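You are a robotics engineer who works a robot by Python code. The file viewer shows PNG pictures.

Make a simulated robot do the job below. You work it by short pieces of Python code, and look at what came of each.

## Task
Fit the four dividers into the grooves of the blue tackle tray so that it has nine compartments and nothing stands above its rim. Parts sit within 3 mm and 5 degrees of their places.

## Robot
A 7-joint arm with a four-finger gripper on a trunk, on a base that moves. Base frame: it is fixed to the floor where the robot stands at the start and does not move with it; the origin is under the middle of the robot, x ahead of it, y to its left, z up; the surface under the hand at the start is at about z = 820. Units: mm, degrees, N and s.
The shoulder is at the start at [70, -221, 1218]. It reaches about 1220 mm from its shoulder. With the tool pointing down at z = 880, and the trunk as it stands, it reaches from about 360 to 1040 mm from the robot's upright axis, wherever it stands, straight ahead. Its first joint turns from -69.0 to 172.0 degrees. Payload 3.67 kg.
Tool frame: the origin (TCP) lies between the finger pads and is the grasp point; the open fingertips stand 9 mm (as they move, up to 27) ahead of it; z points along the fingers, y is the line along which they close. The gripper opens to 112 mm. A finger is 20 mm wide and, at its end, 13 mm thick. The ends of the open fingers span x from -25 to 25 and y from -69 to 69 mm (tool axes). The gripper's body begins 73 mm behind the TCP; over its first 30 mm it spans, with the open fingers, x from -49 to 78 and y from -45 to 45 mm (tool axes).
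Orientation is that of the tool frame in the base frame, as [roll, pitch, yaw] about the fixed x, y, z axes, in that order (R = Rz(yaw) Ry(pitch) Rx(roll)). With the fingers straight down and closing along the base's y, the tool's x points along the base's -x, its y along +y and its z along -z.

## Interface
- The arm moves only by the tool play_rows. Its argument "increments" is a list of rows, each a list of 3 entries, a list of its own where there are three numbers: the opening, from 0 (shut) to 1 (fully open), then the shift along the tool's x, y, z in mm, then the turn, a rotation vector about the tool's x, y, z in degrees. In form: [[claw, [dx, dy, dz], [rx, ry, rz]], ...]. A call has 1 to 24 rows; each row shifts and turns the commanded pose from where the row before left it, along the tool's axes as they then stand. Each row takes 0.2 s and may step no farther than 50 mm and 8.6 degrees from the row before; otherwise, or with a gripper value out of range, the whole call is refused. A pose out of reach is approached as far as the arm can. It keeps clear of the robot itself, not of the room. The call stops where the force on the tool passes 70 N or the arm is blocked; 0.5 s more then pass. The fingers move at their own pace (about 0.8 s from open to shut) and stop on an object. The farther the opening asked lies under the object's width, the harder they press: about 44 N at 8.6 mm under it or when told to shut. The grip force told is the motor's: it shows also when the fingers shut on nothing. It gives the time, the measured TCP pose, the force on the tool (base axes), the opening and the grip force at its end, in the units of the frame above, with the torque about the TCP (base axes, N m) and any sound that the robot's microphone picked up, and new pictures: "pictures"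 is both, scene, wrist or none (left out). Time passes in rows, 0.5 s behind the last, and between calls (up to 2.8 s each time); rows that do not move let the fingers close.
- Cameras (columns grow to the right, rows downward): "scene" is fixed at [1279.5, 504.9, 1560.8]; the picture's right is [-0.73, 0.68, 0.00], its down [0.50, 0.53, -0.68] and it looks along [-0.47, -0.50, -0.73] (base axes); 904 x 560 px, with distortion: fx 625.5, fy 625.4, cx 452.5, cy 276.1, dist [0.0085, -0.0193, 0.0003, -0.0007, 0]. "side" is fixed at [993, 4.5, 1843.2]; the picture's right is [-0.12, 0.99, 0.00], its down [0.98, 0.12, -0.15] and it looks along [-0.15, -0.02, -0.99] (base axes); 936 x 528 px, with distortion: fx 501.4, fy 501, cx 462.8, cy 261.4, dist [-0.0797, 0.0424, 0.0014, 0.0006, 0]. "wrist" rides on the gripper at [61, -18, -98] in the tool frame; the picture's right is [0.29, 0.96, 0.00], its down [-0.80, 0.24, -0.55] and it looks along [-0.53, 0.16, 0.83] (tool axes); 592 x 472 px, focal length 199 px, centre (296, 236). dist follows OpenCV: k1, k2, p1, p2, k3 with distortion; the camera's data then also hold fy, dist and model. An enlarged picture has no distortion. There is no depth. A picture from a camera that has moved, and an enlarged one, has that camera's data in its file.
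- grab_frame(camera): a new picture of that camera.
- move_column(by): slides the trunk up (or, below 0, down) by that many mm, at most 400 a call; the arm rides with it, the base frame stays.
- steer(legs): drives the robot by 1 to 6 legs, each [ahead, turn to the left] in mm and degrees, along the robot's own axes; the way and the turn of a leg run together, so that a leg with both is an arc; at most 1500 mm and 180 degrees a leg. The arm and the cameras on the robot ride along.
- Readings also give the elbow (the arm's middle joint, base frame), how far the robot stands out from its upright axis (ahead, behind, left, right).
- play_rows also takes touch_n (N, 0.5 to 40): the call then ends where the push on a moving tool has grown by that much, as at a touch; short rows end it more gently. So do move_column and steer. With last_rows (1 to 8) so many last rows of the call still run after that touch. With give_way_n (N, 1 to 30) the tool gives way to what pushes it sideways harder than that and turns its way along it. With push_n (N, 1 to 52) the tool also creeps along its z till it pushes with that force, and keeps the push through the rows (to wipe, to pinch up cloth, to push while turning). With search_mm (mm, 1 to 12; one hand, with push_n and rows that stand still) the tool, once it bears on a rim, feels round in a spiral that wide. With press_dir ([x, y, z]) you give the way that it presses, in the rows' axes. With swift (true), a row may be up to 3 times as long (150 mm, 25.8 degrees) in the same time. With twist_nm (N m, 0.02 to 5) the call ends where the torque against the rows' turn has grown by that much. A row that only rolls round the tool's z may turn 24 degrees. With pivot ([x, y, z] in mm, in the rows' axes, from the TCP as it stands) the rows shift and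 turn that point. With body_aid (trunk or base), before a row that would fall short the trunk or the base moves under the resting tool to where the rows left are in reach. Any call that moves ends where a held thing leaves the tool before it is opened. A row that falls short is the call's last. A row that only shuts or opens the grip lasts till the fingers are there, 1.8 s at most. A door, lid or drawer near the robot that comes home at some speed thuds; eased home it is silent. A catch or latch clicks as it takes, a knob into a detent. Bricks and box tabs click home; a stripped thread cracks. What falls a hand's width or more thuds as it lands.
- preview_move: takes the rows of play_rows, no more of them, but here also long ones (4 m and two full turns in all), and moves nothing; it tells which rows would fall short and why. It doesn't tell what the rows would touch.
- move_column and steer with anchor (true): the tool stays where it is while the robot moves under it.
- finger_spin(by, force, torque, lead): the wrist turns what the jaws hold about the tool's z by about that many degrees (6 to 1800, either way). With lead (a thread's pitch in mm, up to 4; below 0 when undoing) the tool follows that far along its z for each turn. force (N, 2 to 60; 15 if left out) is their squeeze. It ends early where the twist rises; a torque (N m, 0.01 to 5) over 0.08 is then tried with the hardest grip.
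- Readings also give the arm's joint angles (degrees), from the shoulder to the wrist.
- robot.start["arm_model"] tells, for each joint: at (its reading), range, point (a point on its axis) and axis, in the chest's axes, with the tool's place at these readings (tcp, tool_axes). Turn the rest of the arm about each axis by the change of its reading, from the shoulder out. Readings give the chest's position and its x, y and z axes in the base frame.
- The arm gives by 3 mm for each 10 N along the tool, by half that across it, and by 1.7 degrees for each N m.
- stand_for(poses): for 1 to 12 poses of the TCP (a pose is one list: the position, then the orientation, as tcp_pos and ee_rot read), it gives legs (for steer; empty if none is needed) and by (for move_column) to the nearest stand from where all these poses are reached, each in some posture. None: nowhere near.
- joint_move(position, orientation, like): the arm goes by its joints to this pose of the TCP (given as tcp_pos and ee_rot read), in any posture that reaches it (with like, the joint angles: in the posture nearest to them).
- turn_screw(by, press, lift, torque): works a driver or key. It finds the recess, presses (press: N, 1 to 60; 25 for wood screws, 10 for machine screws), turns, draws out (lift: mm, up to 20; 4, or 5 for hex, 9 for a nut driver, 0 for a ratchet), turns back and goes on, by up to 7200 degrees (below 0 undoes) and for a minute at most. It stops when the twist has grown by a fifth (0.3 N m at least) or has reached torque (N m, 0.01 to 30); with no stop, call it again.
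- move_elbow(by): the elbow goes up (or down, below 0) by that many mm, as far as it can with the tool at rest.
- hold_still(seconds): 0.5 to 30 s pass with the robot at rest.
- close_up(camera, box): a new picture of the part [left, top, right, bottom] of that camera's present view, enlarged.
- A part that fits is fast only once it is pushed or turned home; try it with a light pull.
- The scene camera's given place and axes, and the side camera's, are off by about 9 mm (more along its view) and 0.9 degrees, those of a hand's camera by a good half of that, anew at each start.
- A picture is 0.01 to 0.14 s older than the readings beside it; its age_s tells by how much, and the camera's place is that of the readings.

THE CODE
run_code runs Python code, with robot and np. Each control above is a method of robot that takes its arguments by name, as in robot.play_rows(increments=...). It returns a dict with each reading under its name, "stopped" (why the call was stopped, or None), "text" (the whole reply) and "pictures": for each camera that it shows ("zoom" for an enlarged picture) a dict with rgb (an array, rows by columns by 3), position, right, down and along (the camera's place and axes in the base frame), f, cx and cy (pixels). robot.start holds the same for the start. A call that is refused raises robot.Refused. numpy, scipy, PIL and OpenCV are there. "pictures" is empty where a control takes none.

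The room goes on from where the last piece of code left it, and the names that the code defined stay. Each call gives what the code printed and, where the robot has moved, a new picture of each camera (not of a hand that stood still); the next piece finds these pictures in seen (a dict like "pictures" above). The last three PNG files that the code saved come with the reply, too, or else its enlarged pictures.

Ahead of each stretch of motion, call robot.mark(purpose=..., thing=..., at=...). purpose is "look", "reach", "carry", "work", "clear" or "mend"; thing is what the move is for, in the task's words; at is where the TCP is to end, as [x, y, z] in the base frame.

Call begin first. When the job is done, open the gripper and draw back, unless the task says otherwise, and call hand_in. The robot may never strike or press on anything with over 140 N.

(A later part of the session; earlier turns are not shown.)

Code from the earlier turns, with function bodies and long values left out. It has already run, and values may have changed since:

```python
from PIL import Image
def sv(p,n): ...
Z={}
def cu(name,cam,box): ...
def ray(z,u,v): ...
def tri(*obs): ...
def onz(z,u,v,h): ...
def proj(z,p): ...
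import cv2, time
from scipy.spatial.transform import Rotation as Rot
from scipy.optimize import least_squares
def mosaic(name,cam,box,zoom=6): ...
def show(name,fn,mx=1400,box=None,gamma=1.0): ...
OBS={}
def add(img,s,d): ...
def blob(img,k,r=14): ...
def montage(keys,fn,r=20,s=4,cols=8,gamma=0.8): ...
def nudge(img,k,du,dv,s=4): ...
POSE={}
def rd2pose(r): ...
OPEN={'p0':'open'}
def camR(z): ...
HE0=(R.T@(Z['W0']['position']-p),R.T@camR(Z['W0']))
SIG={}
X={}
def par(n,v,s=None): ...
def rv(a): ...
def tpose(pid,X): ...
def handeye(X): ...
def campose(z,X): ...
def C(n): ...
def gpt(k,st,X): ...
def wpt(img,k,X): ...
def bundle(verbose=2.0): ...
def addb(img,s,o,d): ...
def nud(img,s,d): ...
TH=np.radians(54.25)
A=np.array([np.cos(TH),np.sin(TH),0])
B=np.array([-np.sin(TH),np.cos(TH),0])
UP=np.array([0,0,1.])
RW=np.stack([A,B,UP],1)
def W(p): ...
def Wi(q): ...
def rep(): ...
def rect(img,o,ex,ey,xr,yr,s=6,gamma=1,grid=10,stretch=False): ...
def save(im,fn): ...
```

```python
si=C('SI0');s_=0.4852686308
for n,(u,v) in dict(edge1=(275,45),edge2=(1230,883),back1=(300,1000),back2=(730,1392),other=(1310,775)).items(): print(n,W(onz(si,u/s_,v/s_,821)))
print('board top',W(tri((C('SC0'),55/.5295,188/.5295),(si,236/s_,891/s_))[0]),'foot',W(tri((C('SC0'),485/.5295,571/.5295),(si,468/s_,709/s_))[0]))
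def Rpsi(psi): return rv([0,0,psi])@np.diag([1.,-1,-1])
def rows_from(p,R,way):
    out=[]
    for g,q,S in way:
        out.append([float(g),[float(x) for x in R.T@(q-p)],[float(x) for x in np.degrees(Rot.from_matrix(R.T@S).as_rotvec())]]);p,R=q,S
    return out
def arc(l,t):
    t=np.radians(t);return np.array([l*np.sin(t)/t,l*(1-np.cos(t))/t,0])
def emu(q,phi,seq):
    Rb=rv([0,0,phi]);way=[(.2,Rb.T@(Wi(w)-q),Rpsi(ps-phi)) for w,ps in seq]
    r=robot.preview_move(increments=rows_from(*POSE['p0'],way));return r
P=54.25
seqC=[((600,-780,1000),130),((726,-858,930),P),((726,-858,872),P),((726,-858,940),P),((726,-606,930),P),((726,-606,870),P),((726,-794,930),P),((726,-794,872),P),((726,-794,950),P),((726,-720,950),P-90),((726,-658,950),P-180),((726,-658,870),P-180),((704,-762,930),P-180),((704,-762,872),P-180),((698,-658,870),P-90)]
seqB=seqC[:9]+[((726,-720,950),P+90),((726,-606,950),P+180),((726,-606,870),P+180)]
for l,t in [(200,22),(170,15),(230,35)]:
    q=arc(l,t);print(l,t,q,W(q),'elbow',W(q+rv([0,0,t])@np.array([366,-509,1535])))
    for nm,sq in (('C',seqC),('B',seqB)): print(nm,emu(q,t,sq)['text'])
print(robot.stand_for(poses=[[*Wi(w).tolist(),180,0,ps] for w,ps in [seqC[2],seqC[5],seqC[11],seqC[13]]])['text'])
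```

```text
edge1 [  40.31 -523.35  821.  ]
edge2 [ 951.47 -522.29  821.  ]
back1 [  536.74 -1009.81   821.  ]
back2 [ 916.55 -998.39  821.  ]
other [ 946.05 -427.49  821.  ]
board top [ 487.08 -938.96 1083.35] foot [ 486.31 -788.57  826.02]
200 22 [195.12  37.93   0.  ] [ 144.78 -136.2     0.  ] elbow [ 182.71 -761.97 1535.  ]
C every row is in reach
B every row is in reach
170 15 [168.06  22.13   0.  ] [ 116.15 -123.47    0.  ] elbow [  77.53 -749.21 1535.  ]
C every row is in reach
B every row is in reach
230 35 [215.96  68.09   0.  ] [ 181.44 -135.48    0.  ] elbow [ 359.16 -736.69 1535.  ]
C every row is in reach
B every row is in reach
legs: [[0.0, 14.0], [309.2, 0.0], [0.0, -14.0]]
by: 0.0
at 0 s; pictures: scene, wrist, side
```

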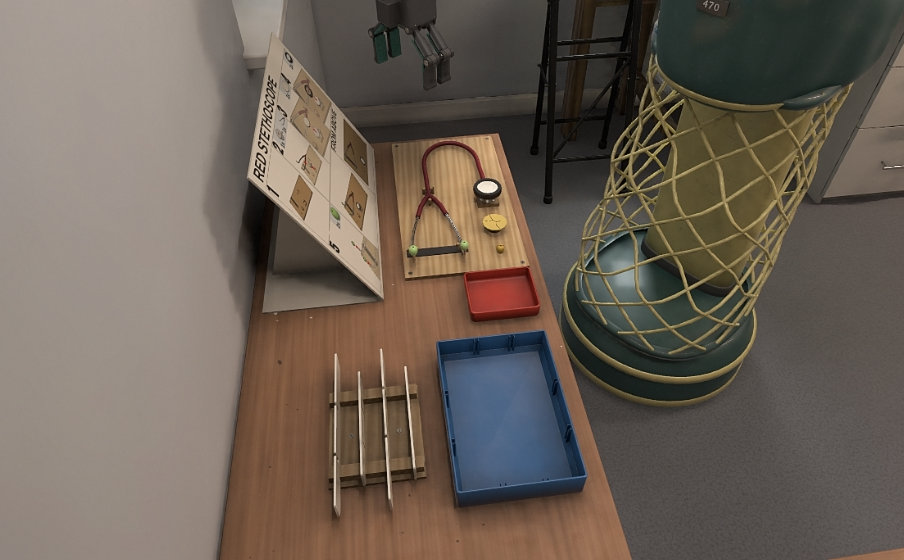

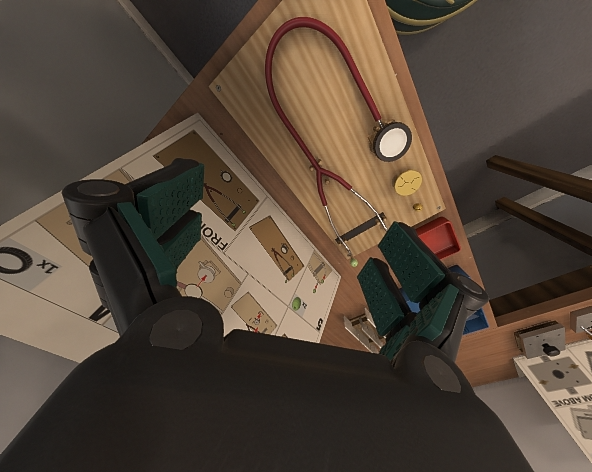

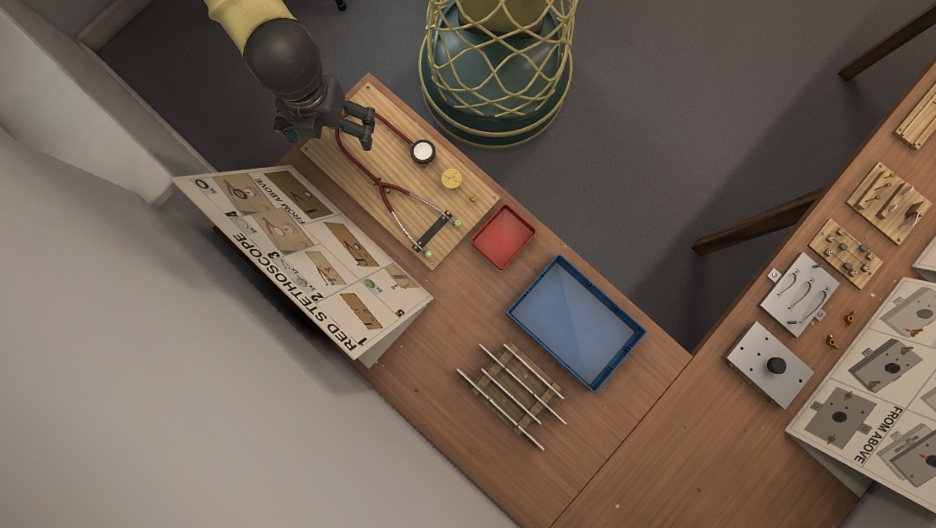

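```python
am=robot.start['arm_model'];Q0=np.array(am['at']);RNG=np.array(am['range'])
def fk(q):
    R=np.eye(3);t=np.zeros(3);pts=[]
    for i in range(7):
        p=np.array(am['point'][i]);a=np.array(am['axis'][i]);a=a/np.linalg.norm(a)
        pts.append(R@p+t);Ri=rv(a*(q[i]-Q0[i]));t=R@(p-Ri@p)+t;R=R@Ri
    return R@np.array(am['tcp'])+t,R@np.array(am['tool_axes']).T,np.array(pts)
def swivel(pts):
    s,e,w=pts[1],pts[3],pts[5];u=(w-s)/np.linalg.norm(w-s);up=UP-u*u[2];up/=np.linalg.norm(up);r=np.cross(u,up);return np.degrees(np.arctan2((e-s)@r,(e-s)@up))
def ik(p,R,sw,q0):
    def f(q):
        a,b,pts=fk(q);return np.r_[a-p,500*Rot.from_matrix(b@R.T).as_rotvec(),swivel(pts)-sw]
    s=least_squares(f,q0);return s.x,s.cost
for l,t in [(200,22),(240,25),(300,30),(300,40)]:
    qb=arc(l,t);Rb=rv([0,0,t]);print('stand',l,t,W(qb),'hand',W(qb+Rb@POSE['p0'][0]))
    for w in [(726,-858,872),(704,-762,872),(726,-658,870),(726,-606,870)]:
        for sw in (0,20,45):
            q,c=ik(Rb.T@(Wi(w)-qb)-[0,0,1218],Rpsi(P-t),sw,np.array([120,30,20,90,140,60,-10.]));print('  ',w,sw,q.round(0),round(c,2))
seqA=[((600,-760,1000),215),((726,-794,930),P+180),((726,-794,872),P+180),((726,-794,950),P+180),((726,-700,950),P+90),((726,-606,930),P)]
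for l,t in [(200,22),(240,25)]: print(emu(arc(l,t),t,seqA)['text'])
```

```text
stand 200 22 [ 144.78 -136.2     0.  ] hand [ 594.78 -715.49 1072.7 ]
   (726, -858, 872) 0 [119.   5.  -3.  79. 180.  40. -38.] 0.0
   (726, -858, 872) 20 [118.  17.  13.  79. 151.  44. -19.] 0.0
   (726, -858, 872) 45 [111.  31.  36.  79. 121.  55.  -3.] 0.0
   (704, -762, 872) 0 [124.   1.  -0.  92. 180.  32. -33.] 0.0
   (704, -762, 872) 20 [123.  14.  14.  92. 146.  37.  -8.] 0.0
   (704, -762, 872) 45 [115.  30.  35.  92. 116.  51.  10.] 0.0
   (726, -658, 870) 0 [126.  -6.   4.  97. 180.  29. -25.] 0.0
   (726, -658, 870) 20 [123.   8.  18.  97. 143.  34.   3.] 0.0
   (726, -658, 870) 45 [115.  24.  38.  97. 113.  49.  21.] 0.0
   (726, -606, 870) 0 [128.  -9.   7. 100. 180.  27. -21.] 0.0
   (726, -606, 870) 20 [124.   5.  20. 100. 141.  32.  10.] 0.0
   (726, -606, 870) 45 [115.  21.  40. 100. 112.  48.  28.] 0.0
stand 240 25 [ 177.64 -158.55    0.  ] hand [ 657.34 -713.5  1072.7 ]
   (726, -858, 872) 0 [123.   8.  -5.  88. 180.  35. -38.] 0.0
   (726, -858, 872) 20 [122.  21.  10.  88. 147.  39. -15.] 0.0
   (726, -858, 872) 45 [116.  37.  32.  88. 118.  52.   2.] 0.0
   (704, -762, 872) 0 [127.   3.  -2. 100. 180.  27. -33.] 0.0
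   (704, -762, 872) 20 [126.  18.  11. 100. 141.  32.  -3.] 0.0
   (704, -762, 872) 45 [119.  35.  32. 100. 112.  49.  15.] 0.0
   (726, -658, 870) 0 [129.  -4.   3. 105. 180.  24. -25.] 0.0
   (726, -658, 870) 20 [126.  11.  16. 105. 138.  30.  10.] 0.0
   (726, -658, 870) 45 [118.  29.  35. 105. 109.  47.  28.] 0.0
   (726, -606, 870) 0 [130.  -7.   6. 108. 180.  22. -20.] 0.0
   (726, -606, 870) 20 [127.   8.  18. 108. 135.  29.  17.] 0.0
   (726, -606, 870) 45 [118.  26.  37. 108. 107.  47.  34.] 0.0
stand 300 30 [ 229.67 -187.65    0.  ] hand [ 755.92 -698.68 1072.7 ]
   (726, -858, 872) 0 [129.  13. -10. 101. 180.  27. -40.] 0.0
   (726, -858, 872) 20 [129.  27.   3. 101. 141.  32.  -9.] 0.0
   (726, -858, 872) 45 [124.  45.  24. 101. 112.  48.   9.] 0.0
   (704, -762, 872) 0 [132.   8.  -7. 112. 180.  19. -34.] 0.0
   (704, -762, 872) 20 [132.  24.   5. 112. 132.  27.   6.] 0.0
   (704, -762, 872) 45 [126.  43.  24. 112. 105.  46.  23.] 0.0
   (726, -658, 870) 0 [133.   0.  -0. 116. 180.  16. -25.] 0.0
   (726, -658, 870) 20 [131.  17.  12. 116. 127.  25.  22.] 0.0
   (726, -658, 870) 45 [123.  36.  30. 116. 101.  45.  37.] 0.0
   (726, -606, 870) 0 [133.  -3.   3. 119. 180.  14. -20.] 0.0
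   (726, -606, 870) 20 [131.  13.  15. 119. 123.  23.  30.] 0.0
   (726, -606, 870) 45 [122.  32.  32. 119.  99.  44.  45.] 0.0
stand 300 40 [ 242.97 -165.43    0.  ] hand [ 849.96 -577.32 1072.7 ]
   (726, -858, 872) 0 [133.  23. -20. 105. 180.  24. -44.] 0.0
   (726, -858, 872) 20 [137.  38.  -9. 105. 138.  30. -11.] 0.0
   (726, -858, 872) 45 [138.  57.   7. 105. 109.  47.   7.] 0.0
   (704, -762, 872) 0 [135.  18. -17. 116. 180.  16. -39.] 0.0
   (704, -762, 872) 20 [139.  34.  -8. 116. 127.  25.   6.] 0.0
   (704, -762, 872) 45 [140.  54.   7. 116. 102.  45.  22.] 0.0
   (726, -658, 870) 0 [135.  11. -10. 122. 180.  12. -29.] 0.0
   (726, -658, 870) 20 [137.  27.  -0. 122. 119.  22.  25.] 0.0
   (726, -658, 870) 45 [133.  48.  16. 122.  97.  44.  38.] 0.0
   (726, -606, 870) 0 [135.   7.  -7. 125. 180.  10. -24.] 0.0
   (726, -606, 870) 20 [136.  24.   3. 125. 114.  21.  35.] 0.0
   (726, -606, 870) 45 [130.  45.  20. 125.  95.  44.  46.] 0.0
every row is in reach
every row is in reach
at 0 s; pictures: scene, wrist, side
```

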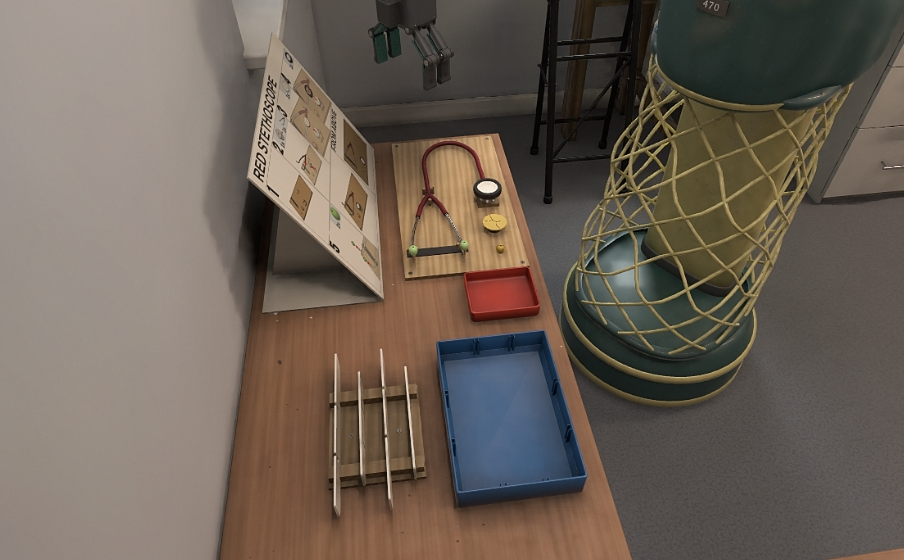

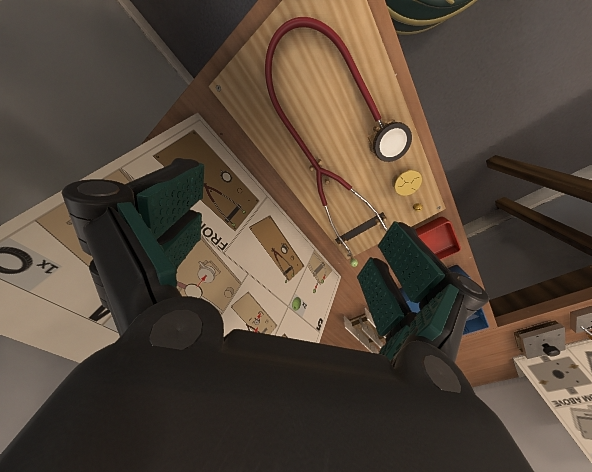

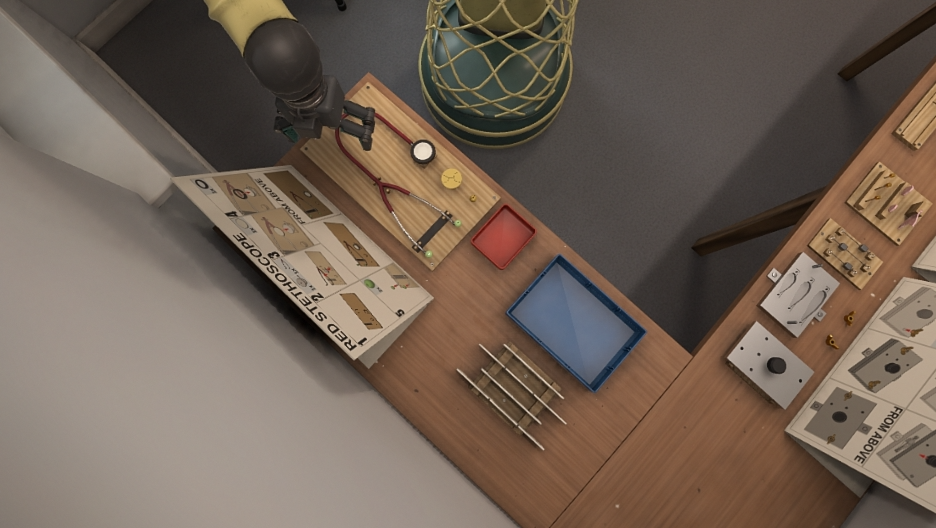

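```python
l,t=250,27;qb=arc(l,t);Rb=rv([0,0,t]);s0=robot.start['pictures']['side']
for fr in (.01,.33,.66,1):
    e=arc(l*fr,t*fr)+rv([0,0,t*fr])@np.array([366,-509,1535]);print(W(e),proj(s0,e),proj(s0,e-100*B))
for w in [(726,-858,872),(726,-794,872),(726,-794,940),(726,-658,870),(726,-606,870)]:
    for sw in (35,45,55):
        q,c=ik(Rb.T@(Wi(w)-qb)-[0,0,1218],Rpsi(P-t),sw,np.array([120,30,20,90,140,60,-10.]));e=qb+Rb@fk(q)[2][3]+[0,0,1218];print('  ',w,sw,q.round(0),W(e),proj(s0,e-100*B))
```

```text
[-194.99 -597.38 1535.  ] [ -70.67 -505.69] [-171.31 -435.38]
[ -51.58 -681.05 1535.  ] [ -40.29 -349.01] [-146.53 -269.43]
[ 107.72 -743.77 1535.  ] [  31.13 -176.86] [-79.95 -86.42]
[ 279.97 -781.78 1535.  ] [152.86   6.43] [ 38.49 109.22]
   (726, -858, 872) 35 [121.  33.  20.  91. 127.  45.  -2.] [ 373.16 -815.76 1418.17] [192.68 267.89]
   (726, -858, 872) 45 [118.  40.  30.  91. 116.  51.   3.] [ 340.65 -846.15 1381.69] [165.61 273.77]
   (726, -858, 872) 55 [112.  45.  41.  91. 108.  58.   7.] [ 311.7  -870.3  1338.21] [153.76 277.46]
   (726, -794, 872) 35 [123.  31.  21.  97. 123.  43.   6.] [ 385.58 -801.18 1433.73] [205.89 262.49]
   (726, -794, 872) 45 [119.  38.  30.  97. 113.  49.  12.] [ 353.15 -835.61 1395.05] [174.98 272.64]
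   (726, -794, 872) 55 [113.  43.  41.  97. 105.  57.  15.] [ 323.95 -863.12 1348.96] [160.86 279.17]
   (726, -794, 940) 35 [129.  31.  20.  99. 128.  46.   4.] [ 362.82 -788.3  1477.34] [168.19 220.83]
   (726, -794, 940) 45 [125.  38.  29.  99. 118.  53.   9.] [ 333.04 -825.3  1437.71] [138.35 240.39]
   (726, -794, 940) 55 [120.  44.  39.  99. 110.  60.  13.] [ 307.14 -855.7  1390.47] [127.51 255.57]
   (726, -658, 870) 35 [123.  25.  25. 108. 116.  39.  25.] [ 427.94 -760.78 1455.21] [266.78 257.03]
   (726, -658, 870) 45 [119.  31.  34. 108. 107.  47.  30.] [ 398.94 -803.46 1413.3 ] [226.52 278.31]
   (726, -658, 870) 55 [113.  37.  43. 108. 100.  55.  32.] [ 371.94 -838.03 1363.36] [205.12 291.92]
   (726, -606, 870) 35 [123.  21.  27. 111. 114.  38.  32.] [ 448.34 -740.6  1460.93] [301.1 254.5]
   (726, -606, 870) 45 [119.  28.  35. 111. 105.  46.  36.] [ 421.9  -786.22 1418.19] [257.12 280.96]
   (726, -606, 870) 55 [113.  34.  45. 111.  99.  54.  39.] [ 396.81 -823.42 1367.25] [232.23 297.94]
at 0 s; pictures: none, as the robot has not moved
```

```python
robot.mark(purpose='reach',thing='first long divider',at=[928,65,1073])
r=robot.steer(legs=[[200,22]]);print(r['text']);LAST=r
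print(W(r['tcp_pos']),W(r['elbow']))
```

```text
time: 1.9
tcp_pos: [930.8, 69.4, 1070.2]
ee_rot: [179.9, -0.1, -157.7]
ft_force: [0.6, 0.6, 0.3]
ft_torque: [-0.02, -0.02, 0.01]
opening: 111.8
finger_force: 0.0
joint angles: [141.1, 35.7, 28.6, 111.3, 123.8, 57.3, -137.0]
elbow: [729.9, -297.9, 1534.6]
trunk travel left (down, up): [-666.0, 174.0]
robot x, y, heading: [198.5, 37.2, 21.9]
stands out: [760.0, 280.0, 300.0, 608.0]
chest position: [198.0, 38.1, 1219.5]
chest axes: [[0.9253, 0.3792, -0.0014], [-0.3792, 0.9253, 0.0003], [0.0014, 0.0003, 1.0]]
[ 600.14 -714.87 1070.2 ] [ 184.68 -766.42 1534.6 ]
at 2 s; pictures: scene, wrist, side
```

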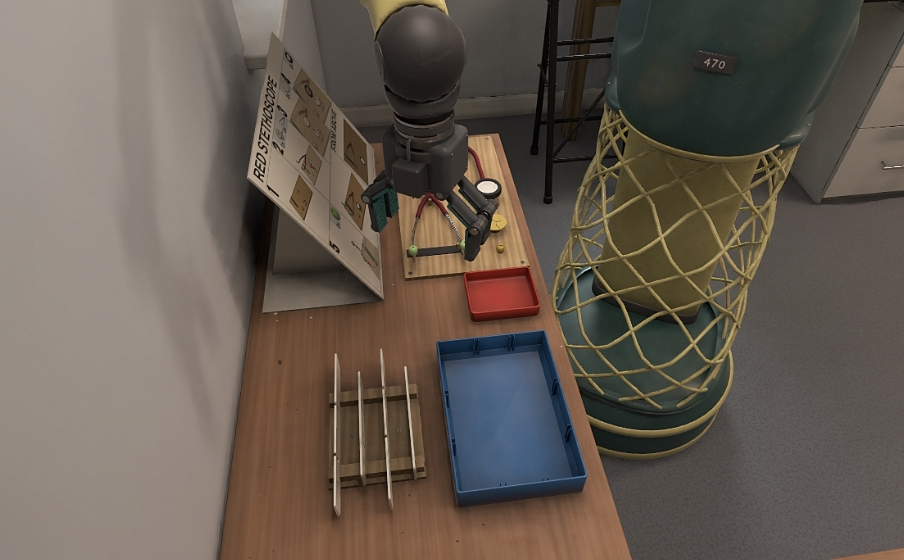

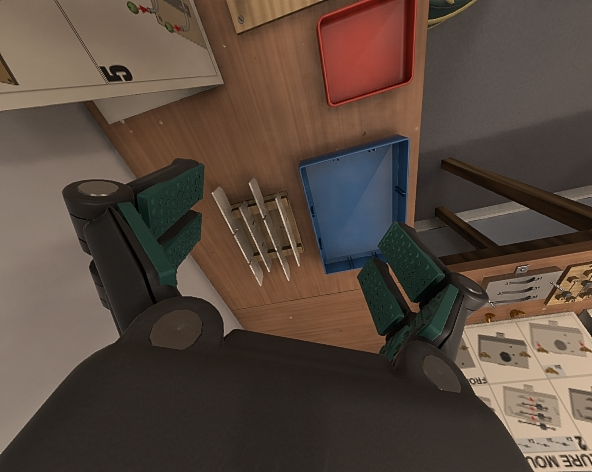

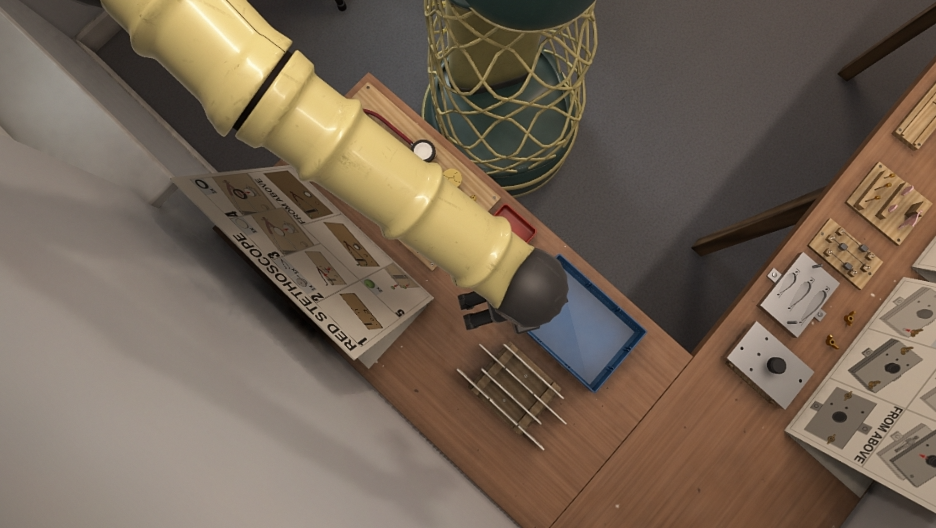

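```python
POSE['p1']=rd2pose(r);OPEN['p1']='open'
mosaic('W1','wrist',[100,0,430,320]);mosaic('SC1','scene',[355,160,505,270]);mosaic('SI1','side',[430,270,586,358])
for n in('W1','SC1','SI1'): Z[n]['pose']='p1'
p,R=POSE['p1'];print(R.T@(Z['W1']['position']-p),np.degrees(Rot.from_matrix(HE0[1].T@R.T@camR(Z['W1'])).as_rotvec()))
print(seen['wrist']['position'],Z['W1']['position'],robot.start['pictures']['wrist']['position'],Z['W0']['position'])
def predict(img,ks):
    z=C(img);H,Wd=z['rgb'].shape[:2];o=[]
    for k in ks:
        uv=proj(z,wpt(img,k,X))
        if 30<uv[0]<Wd-30 and 30<uv[1]<H-30: OBS[(img,k)]=uv;o.append((img,k))
    return o
ks=predict('W1',[k[1:] for k in X if k[0]=='X' and k[1] not in 'ey'])
montage(ks,'a.png',r=20,s=4,cols=8,gamma=.7)
ks2=predict('SC1',['gk_--','gk_-+','gb_-+','gs_-+','gs_++','go_--','gn_--','go_+-'])+predict('SI1',['gk_--','gi_+-'])
montage(ks2,'b.png',r=34,s=4,cols=5,gamma=.6)
show('W1','c.png')
```

```text
[ 59.86 -19.13 -97.33] [ 0.23 -0.06  0.13]
[ 882.9   28.9 1167.6] [ 882.9   28.9 1167.6] [ 630.8 -268.6 1169. ] [ 630.8 -268.6 1169. ]
c.png scale 0.7049345417925479
at 2 s; pictures: a.png, b.png, c.png
```

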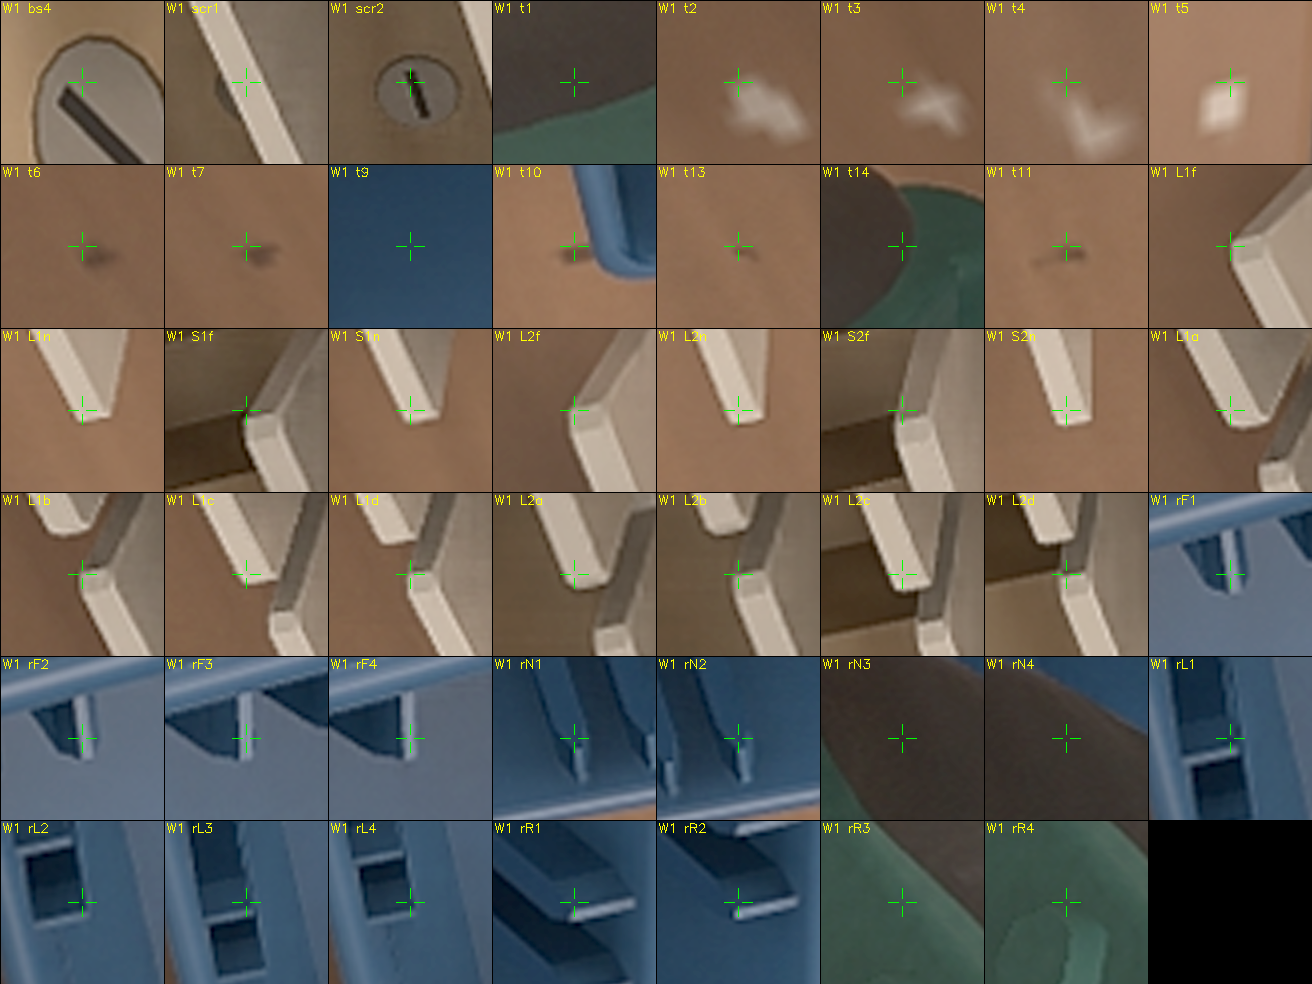

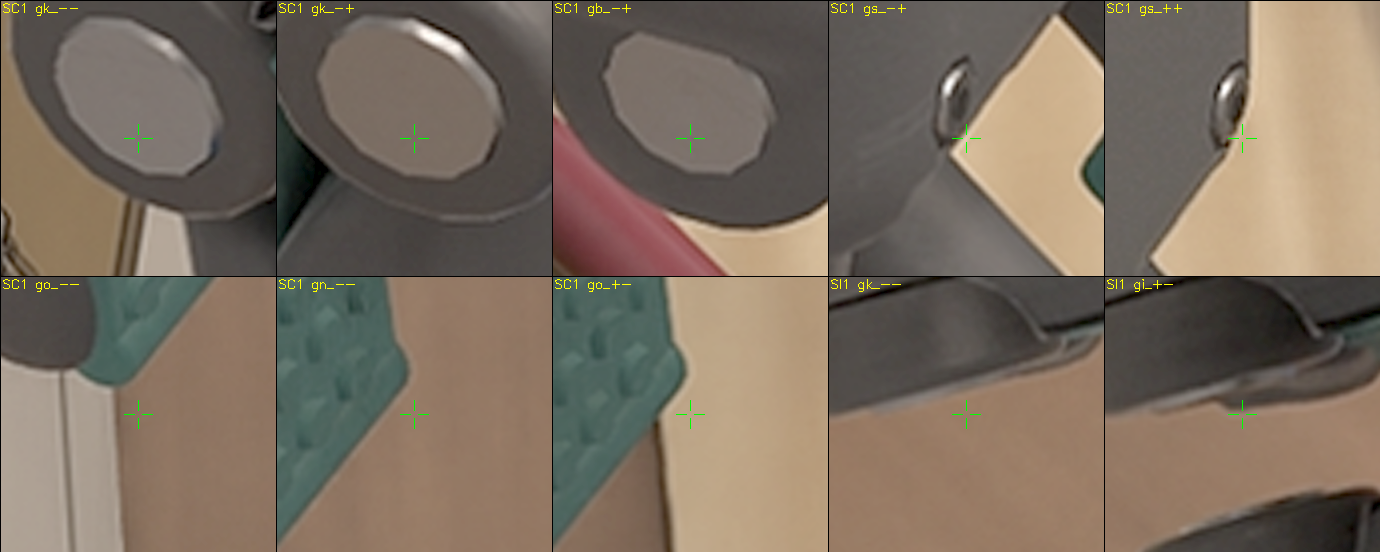

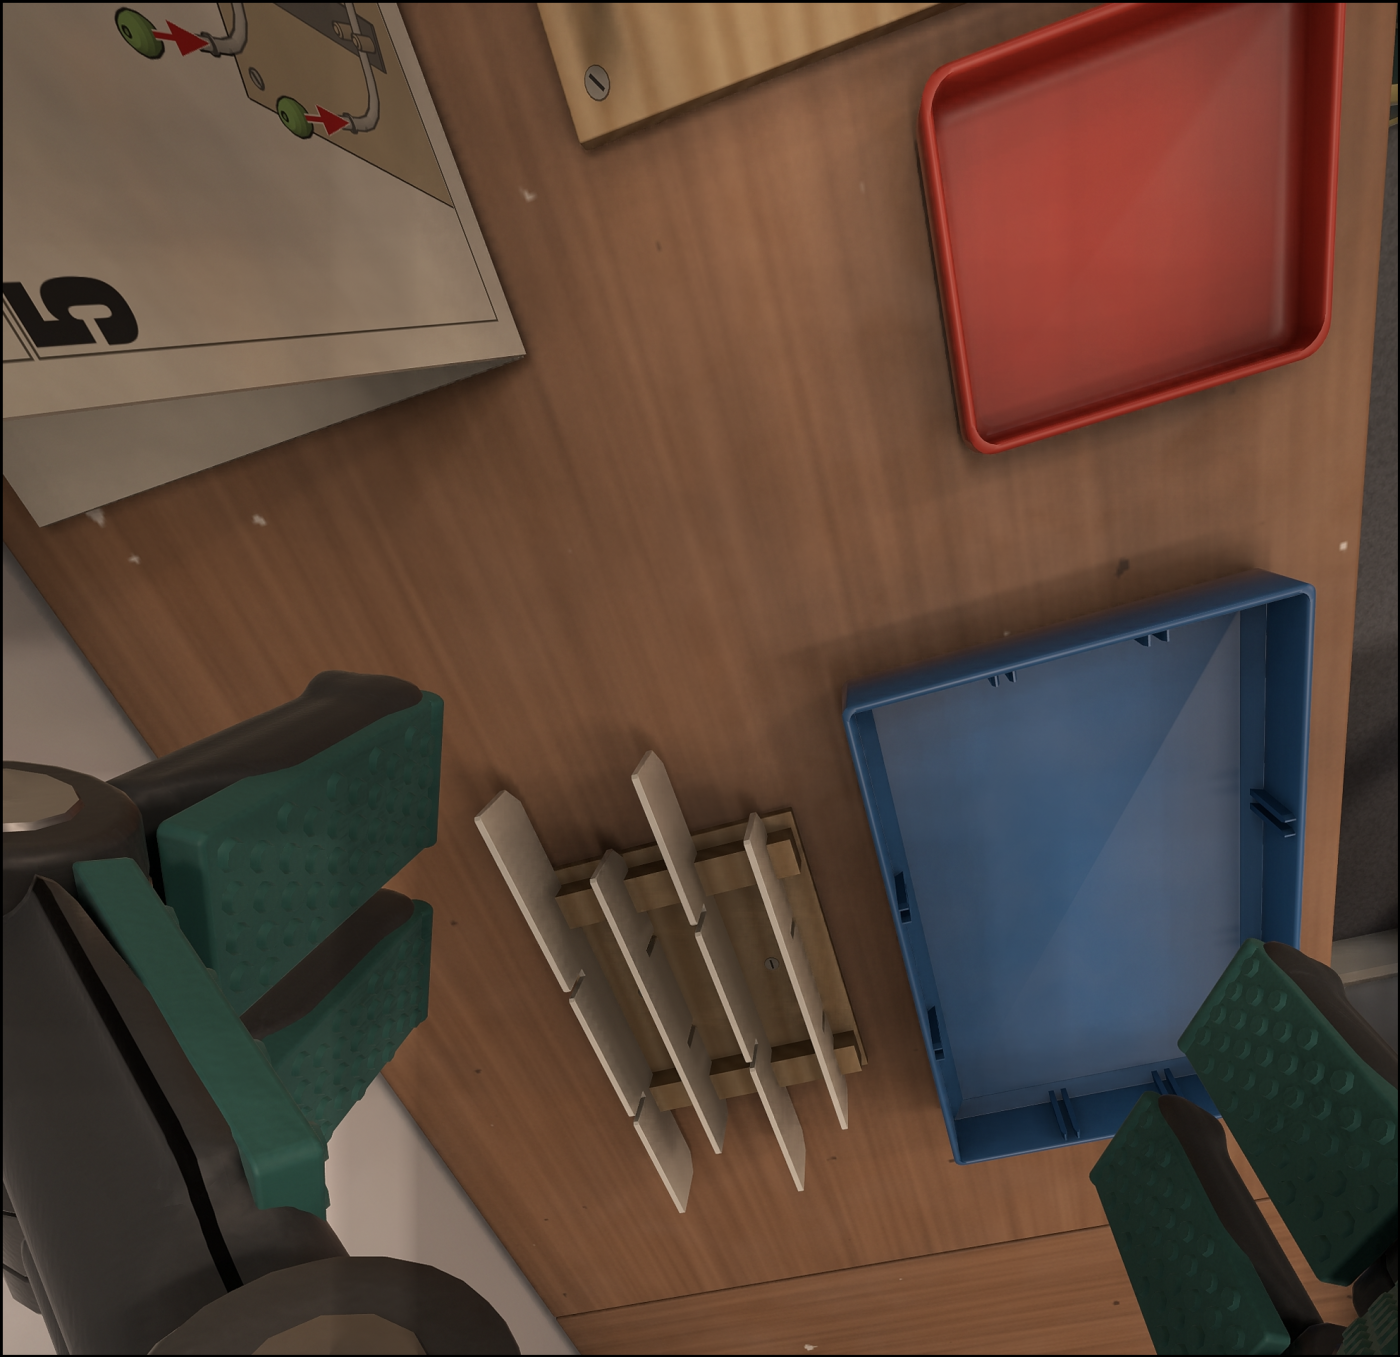

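```python
for k in 'scr1 t1 t9 t10 t14 t11 t13 rN3 rN4 rR3 rR4'.split(): OBS.pop(('W1',k))
for k in ('gk_--','gi_+-'): OBS.pop(('SI1',k))
nud('W1',4,dict(bs4=(20,50),scr2=(7,10),t2=(26,28),t3=(32,24),t4=(26,48),t5=(-6,24),t6=(14,10),t7=(14,9),L1f=(20,14),L1n=(12,9),S1f=(20,24),S1n=(12,9),L2f=(16,16),L2n=(9,10),S2f=(11,22),S2n=(7,13),
 L1a=(20,16),L1b=(18,11),L1c=(14,8),L1d=(14,12),L2a=(14,12),L2b=(13,13),L2c=(11,14),L2d=(9,14),rF1=(5,18),rF2=(5,21),rF3=(-1,20),rF4=(-1,19),rN1=(5,10),rN2=(5,9),rL1=(8,13),rL2=(5,13),rL3=(7,11),rL4=(3,11),rR1=(-3,15),rR2=(-2,12)))
for k in 't2 t3 t5 t6 t7'.split(): blob('W1',k,16)
blob('W1','t4',20)
nud('SC1',4,{'gk_--':(-3,-39),'gk_-+':(-8,-36),'gb_-+':(-5,-38),'gs_-+':(-6,-38),'gs_++':(-7,-34),'go_--':(-10,-32),'gn_--':(-5,-37),'go_+-':(-4,-37)})
for k in OBS:
    if k[1][0] in 'LSr': SIG[k]=0.8
SIG[('W1','t4')]=1.5;SIG[('W1','bs4')]=1
HEN=(np.array([61.,-18,-98]),None)
print(HE0[1])
def fuse(pid,img):
    # mean of TCP reading and the pose implied by the wrist camera's given place
    p,R=RAW[pid];Rc=camR(Z[img])@HEN[1].T;pc=Z[img]['position']-Rc@HEN[0]
    print(pid,'cam-implied minus reading',pc-p,np.degrees(Rot.from_matrix(Rc@R.T).as_rotvec()))
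    POSE[pid]=((p+pc)/2,Rot.from_matrix([R,Rc]).mean().as_matrix())
RAW=dict(POSE)
HEN=(HEN[0],Rot.from_matrix([RAW['p0'][1].T@camR(Z['W0']),RAW['p1'][1].T@camR(Z['W1'])]).mean().as_matrix())
fuse('p0','W0');fuse('p1','W1')
_par=par
def par(n,v,s=None):
    if n[0]=='P' and s is not None: s=[.7,.7,.7,.15,.15,.15]
    _par(n,v,s)
sd=bundle()
for n in X:
    if n[0]!='X' or n[1]=='s': print(n,X[n] if n!='fs' else X[n]*1000,sd[n])
rep()
save(np.vstack([rect('W1',(X['X%sf'%n]+X['X%sn'%n])/2*[1,1,0]+1.3*B,A,UP,(-115,115),(818,872)) for n in ('L1','S1','L2','S2')]),'b.png')
```

```text
[[ 0.29 -0.8  -0.53]
 [ 0.96  0.24  0.16]
 [ 0.   -0.56  0.83]]
p0 cam-implied minus reading [ 2.1  -0.51 -1.64] [ 0.02 -0.12  0.07]
p1 cam-implied minus reading [ 1.37 -0.78 -0.8 ] [-0.07  0.1  -0.07]
cost 21.758561957802918 n 190
scene [ -7.07  -2.21 -16.09   0.66  -0.79   0.25] [1.37 0.93 2.68 0.03 0.07 0.07]
side [ 1.89 -1.21  5.95 -0.43 -0.25 -0.  ] [0.93 1.04 2.75 0.06 0.04 0.09]
wrist [ 2.73 -3.52 -3.36  0.12 -0.13 -0.54] [0.13 0.42 0.73 0.09 0.06 0.06]
fs [-0.76 -0.07 -0.87] [0. 0. 0.]
ztab [819.49] [1.05]
zbs [827.7] [1.04]
gb [ 26.15  27.77 -77.05] [0.22 0.14 0.76]
gs [ 18.97  40.85 -86.43] [0.12 0.2  0.76]
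gk@open [ 26.35  68.89 -39.32] [0.19 0.19 0.74]
gi [3.59] [0.28]
go@open [55.98  9.01] [0.21 0.68]
gx [24.58  5.25] [0.19 0.19]
Pp0 [-0.    0.09 -0.34 -0.08 -0.05  0.  ] [0.63 0.65 0.53 0.06 0.08 0.09]
Xscr1 [1109.17   98.12  825.78] [0.95 0.84 1.1 ]
Xscr2 [1057.26  135.31  825.69] [0.88 0.85 1.07]
Pp1 [-0.03 -0.08  0.32 -0.03 -0.07  0.03] [0.62 0.65 0.52 0.06 0.08 0.09]
L1f [ 617.48 -858.87  864.54]
L1n [ 837.7  -858.66  864.39]
S1f [ 651.97 -826.88  864.19]
S1n [ 802.7  -826.72  864.41]
L2f [ 617.24 -794.98  864.44]
L2n [ 837.58 -794.69  864.29]
S2f [ 651.64 -763.11  864.04]
S2n [ 802.6  -762.84  864.36]
L1a [ 696.97 -858.73  864.59]
L1b [ 702.2  -858.71  864.22]
L1c [ 769.66 -858.66  864.59]
L1d [ 774.87 -858.58  864.24]
L2a [ 680.05 -794.95  864.89]
L2b [ 685.02 -794.98  864.24]
L2c [ 752.6  -794.85  864.43]
L2d [ 757.76 -794.8   864.16]
rF1 [ 619.67 -661.53  861.28]
rF2 [ 619.67 -655.39  861.31]
rF3 [ 619.57 -609.64  861.23]
rF4 [ 619.53 -603.47  861.31]
rN1 [ 835.15 -661.12  861.29]
rN2 [ 835.11 -654.94  861.23]
rN3 [ 834.95 -609.18  861.19]
rN4 [ 835.01 -602.97  861.21]
rL1 [ 696.54 -709.18  861.35]
rL2 [ 702.63 -709.19  861.42]
rL3 [ 769.41 -709.08  861.37]
rL4 [ 775.51 -709.12  861.3 ]
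rR1 [ 696.22 -563.57  861.52]
rR2 [ 702.35 -563.52  861.56]
rR3 [ 769.02 -563.41  861.19]
rR4 [ 775.24 -563.43  861.41]
at 2 s; pictures: b.png
```

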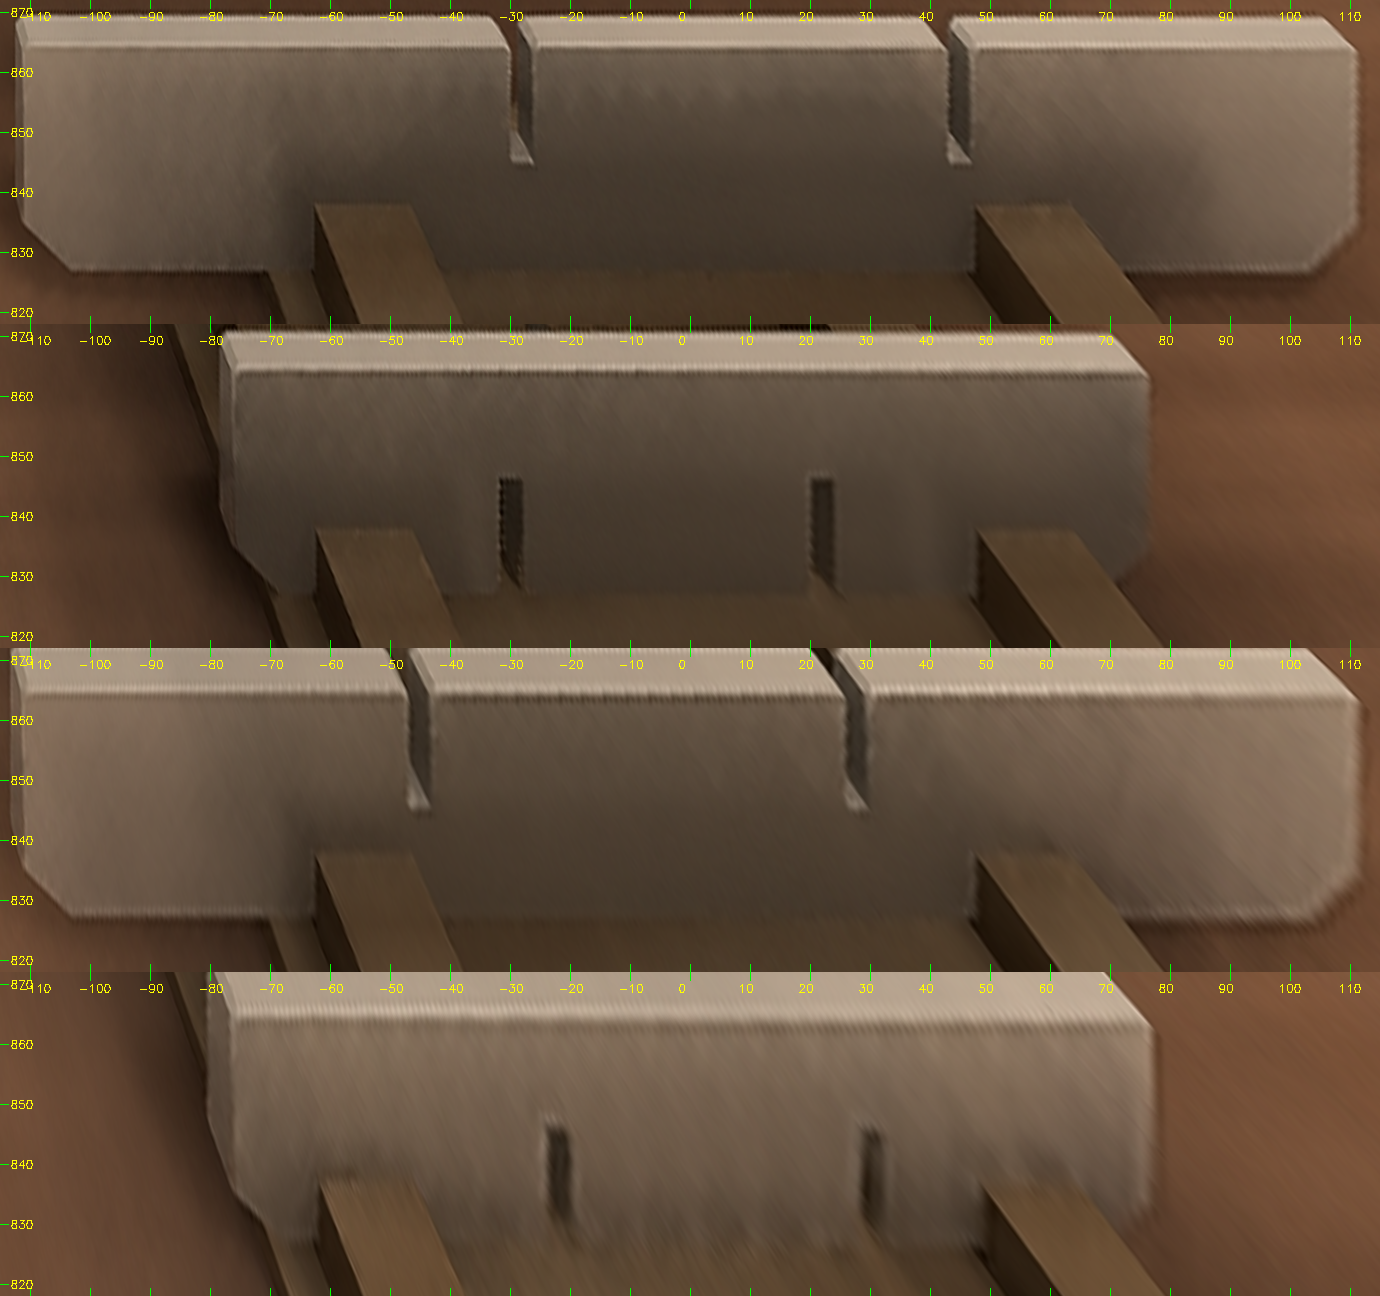

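```python
from scipy.special import comb
from scipy.spatial.transform import Slerp
def psi_of(R,near): 
    a=np.degrees(np.arctan2(R[1,0],R[0,0]));return a+360*round((near-a)/360)
def tilt(R): return W(np.degrees(Rot.from_matrix(R@Rpsi(psi_of(R,0)).T).as_rotvec()))[:2]
def desc(p,R): return 'pos %s dpsi %.2f tilt(a,b) %s'%(W(p),(psi_of(R,0)-P+45)%90-45,tilt(R))
def trap(t,e=0.2):
    t=np.clip(t,0,1);v=1/(1-e)
    return np.where(t<e,v*t*t/(2*e),np.where(t>1-e,1-v*(1-t)**2/(2*e),v*(t-e/2)))
def bez(cp,s):
    cp=np.array(cp,float);n=len(cp)-1;t=np.linspace(0,1,600)[:,None]
    c=sum(comb(n,i)*t**i*(1-t)**(n-i)*cp[i] for i in range(n+1));L=np.r_[0,np.cumsum(np.linalg.norm(np.diff(c,axis=0),axis=1))]
    return np.stack([np.interp(s*L[-1],L,c[:,j]) for j in range(3)],1)
def orient(R0,ps0,R1,ps1,u):
    T0=Rot.from_matrix(R0@Rpsi(ps0).T).as_rotvec();T1=Rot.from_matrix(R1@Rpsi(ps1).T).as_rotvec()
    return [Rot.from_rotvec(T0+(T1-T0)*x).as_matrix()@Rpsi(ps0+(ps1-ps0)*x) for x in u]
def chk(rows): print(len(rows),'rows; max step %.1f mm %.1f deg'%(max(np.linalg.norm(r[1]) for r in rows),max(np.linalg.norm(r[2]) for r in rows)))
def play(rows,**kw):
    global LAST
    r=robot.play_rows(increments=rows,**kw);LAST=r
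    extra=[l for l in r['text'].split('\n') if l.split(':')[0] not in('tcp_pos','ee_rot','ft_force','ft_torque','elbow','trunk travel left (down, up)','robot x, y, heading','stands out','chest position','chest axes')]
    print(' | '.join(extra));print('  read',desc(*rd2pose(r)),'F',W(r['ft_force']),'T',W(r['ft_torque']),'elbow',W(r['elbow']).round(0));return r
p,R=tpose('p1',X);ps0=psi_of(R,200);PR=P+0.08
tgt=Wi([727.6,-858.8,903.5]);n=22;t=np.arange(1,n+1)/n
pos=bez([p,Wi([690,-820,1030]),tgt+[0,0,90],tgt],trap(t,.3));Rs=orient(R,ps0,Rpsi(PR),PR,trap(t/0.96,.15))
g=1+(0.16-1)*np.clip(t/0.5,0,1)
rows=rows_from(p,R,zip(g,pos,Rs));chk(rows);print(robot.preview_move(increments=rows)['text'])
robot.mark(purpose='reach',thing='first long divider',at=(tgt-[0,0,31]).round(1).tolist())
r=play(rows);CMD=(tgt,Rpsi(PR))
```

```text
22 rows; max step 18.0 mm 8.2 deg
every row is in reach
time: 6.8 | opening: 18.5 | finger_force: 0.0 | joint angles: [119.3, 22.1, 19.8, 80.0, 141.0, 48.1, -13.1] | joints allow a turn about the tool's z of: [200.0, -170.0]
  read pos [ 726.33 -859.    905.  ] dpsi 0.25 tilt(a,b) [ 0.  -0.1] F [-0.16 -0.12 -0.9 ] T [-0.01 -0.03  0.02] elbow [ 366. -752. 1426.]
at 7 s; pictures: scene, wrist, side
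```

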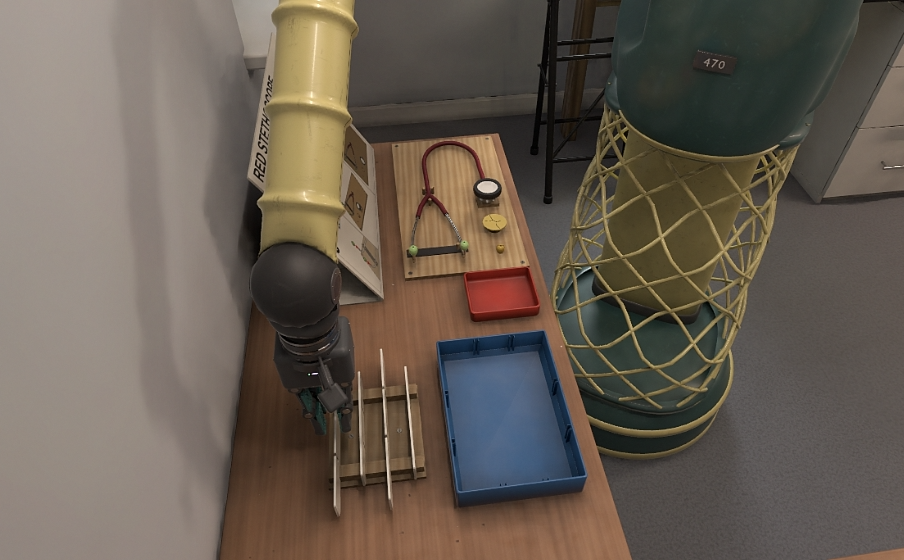

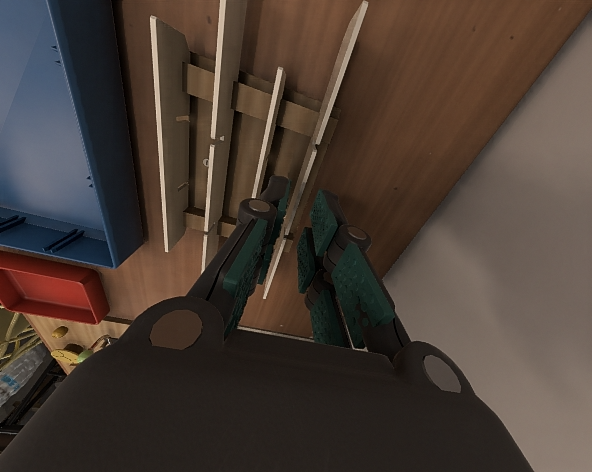

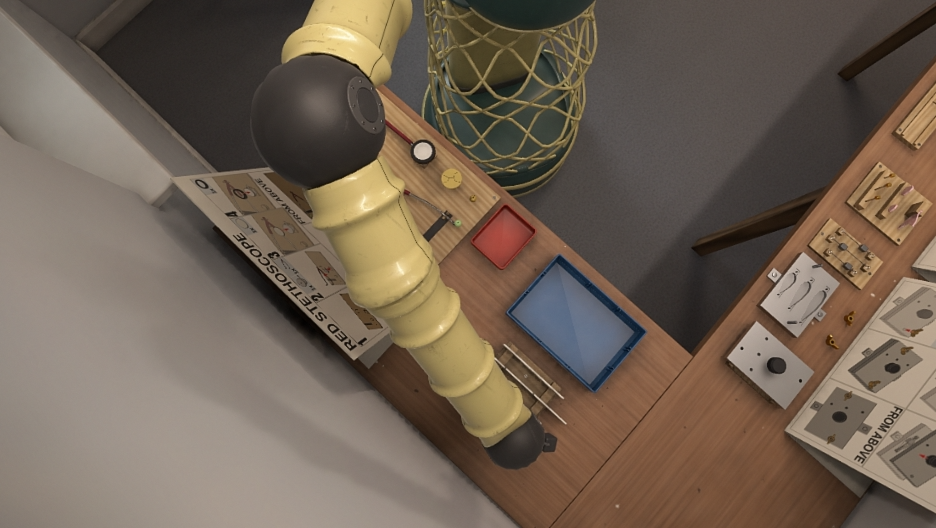

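```python
def newpose(pid,st,wbox=(0,0,520,345),sbox=None):
    RAW[pid]=rd2pose(LAST);OPEN[pid]=st
    mosaic('W'+pid[1:],'wrist',wbox)['pose']=pid
    if sbox is not None: mosaic('SC'+pid[1:],'scene',sbox)['pose']=pid
    fuse(pid,'W'+pid[1:])
newpose('p2','o18',sbox=[265,370,415,464])
par('gk@o18',[26.4,22.2,-21.5],[.1,3,3]);par('go@o18',[9.2,26.9],[1,1])
def clean(img):
    for k in [k for k in OBS if k[0]==img]: OBS.pop(k)
ks=predict('W2',[k[1:] for k in X if k[0]=='X' and k[1] not in 'ey']+['gk_+-','gk_++','go_++','gn_-+','go_-+','go_+-','go_--'])
montage(ks,'a.png',r=40,s=2,cols=8,gamma=.7)
show('SC2','b.png',gamma=.6)
show('W2','c.png',gamma=.7)
```

```text
p2 cam-implied minus reading [ 0.49  0.4  -0.48] [-0.03 -0.02  0.21]
b.png scale 1.560758082497213
c.png scale 0.44742729306487694
at 7 s; pictures: a.png, b.png, c.png
```

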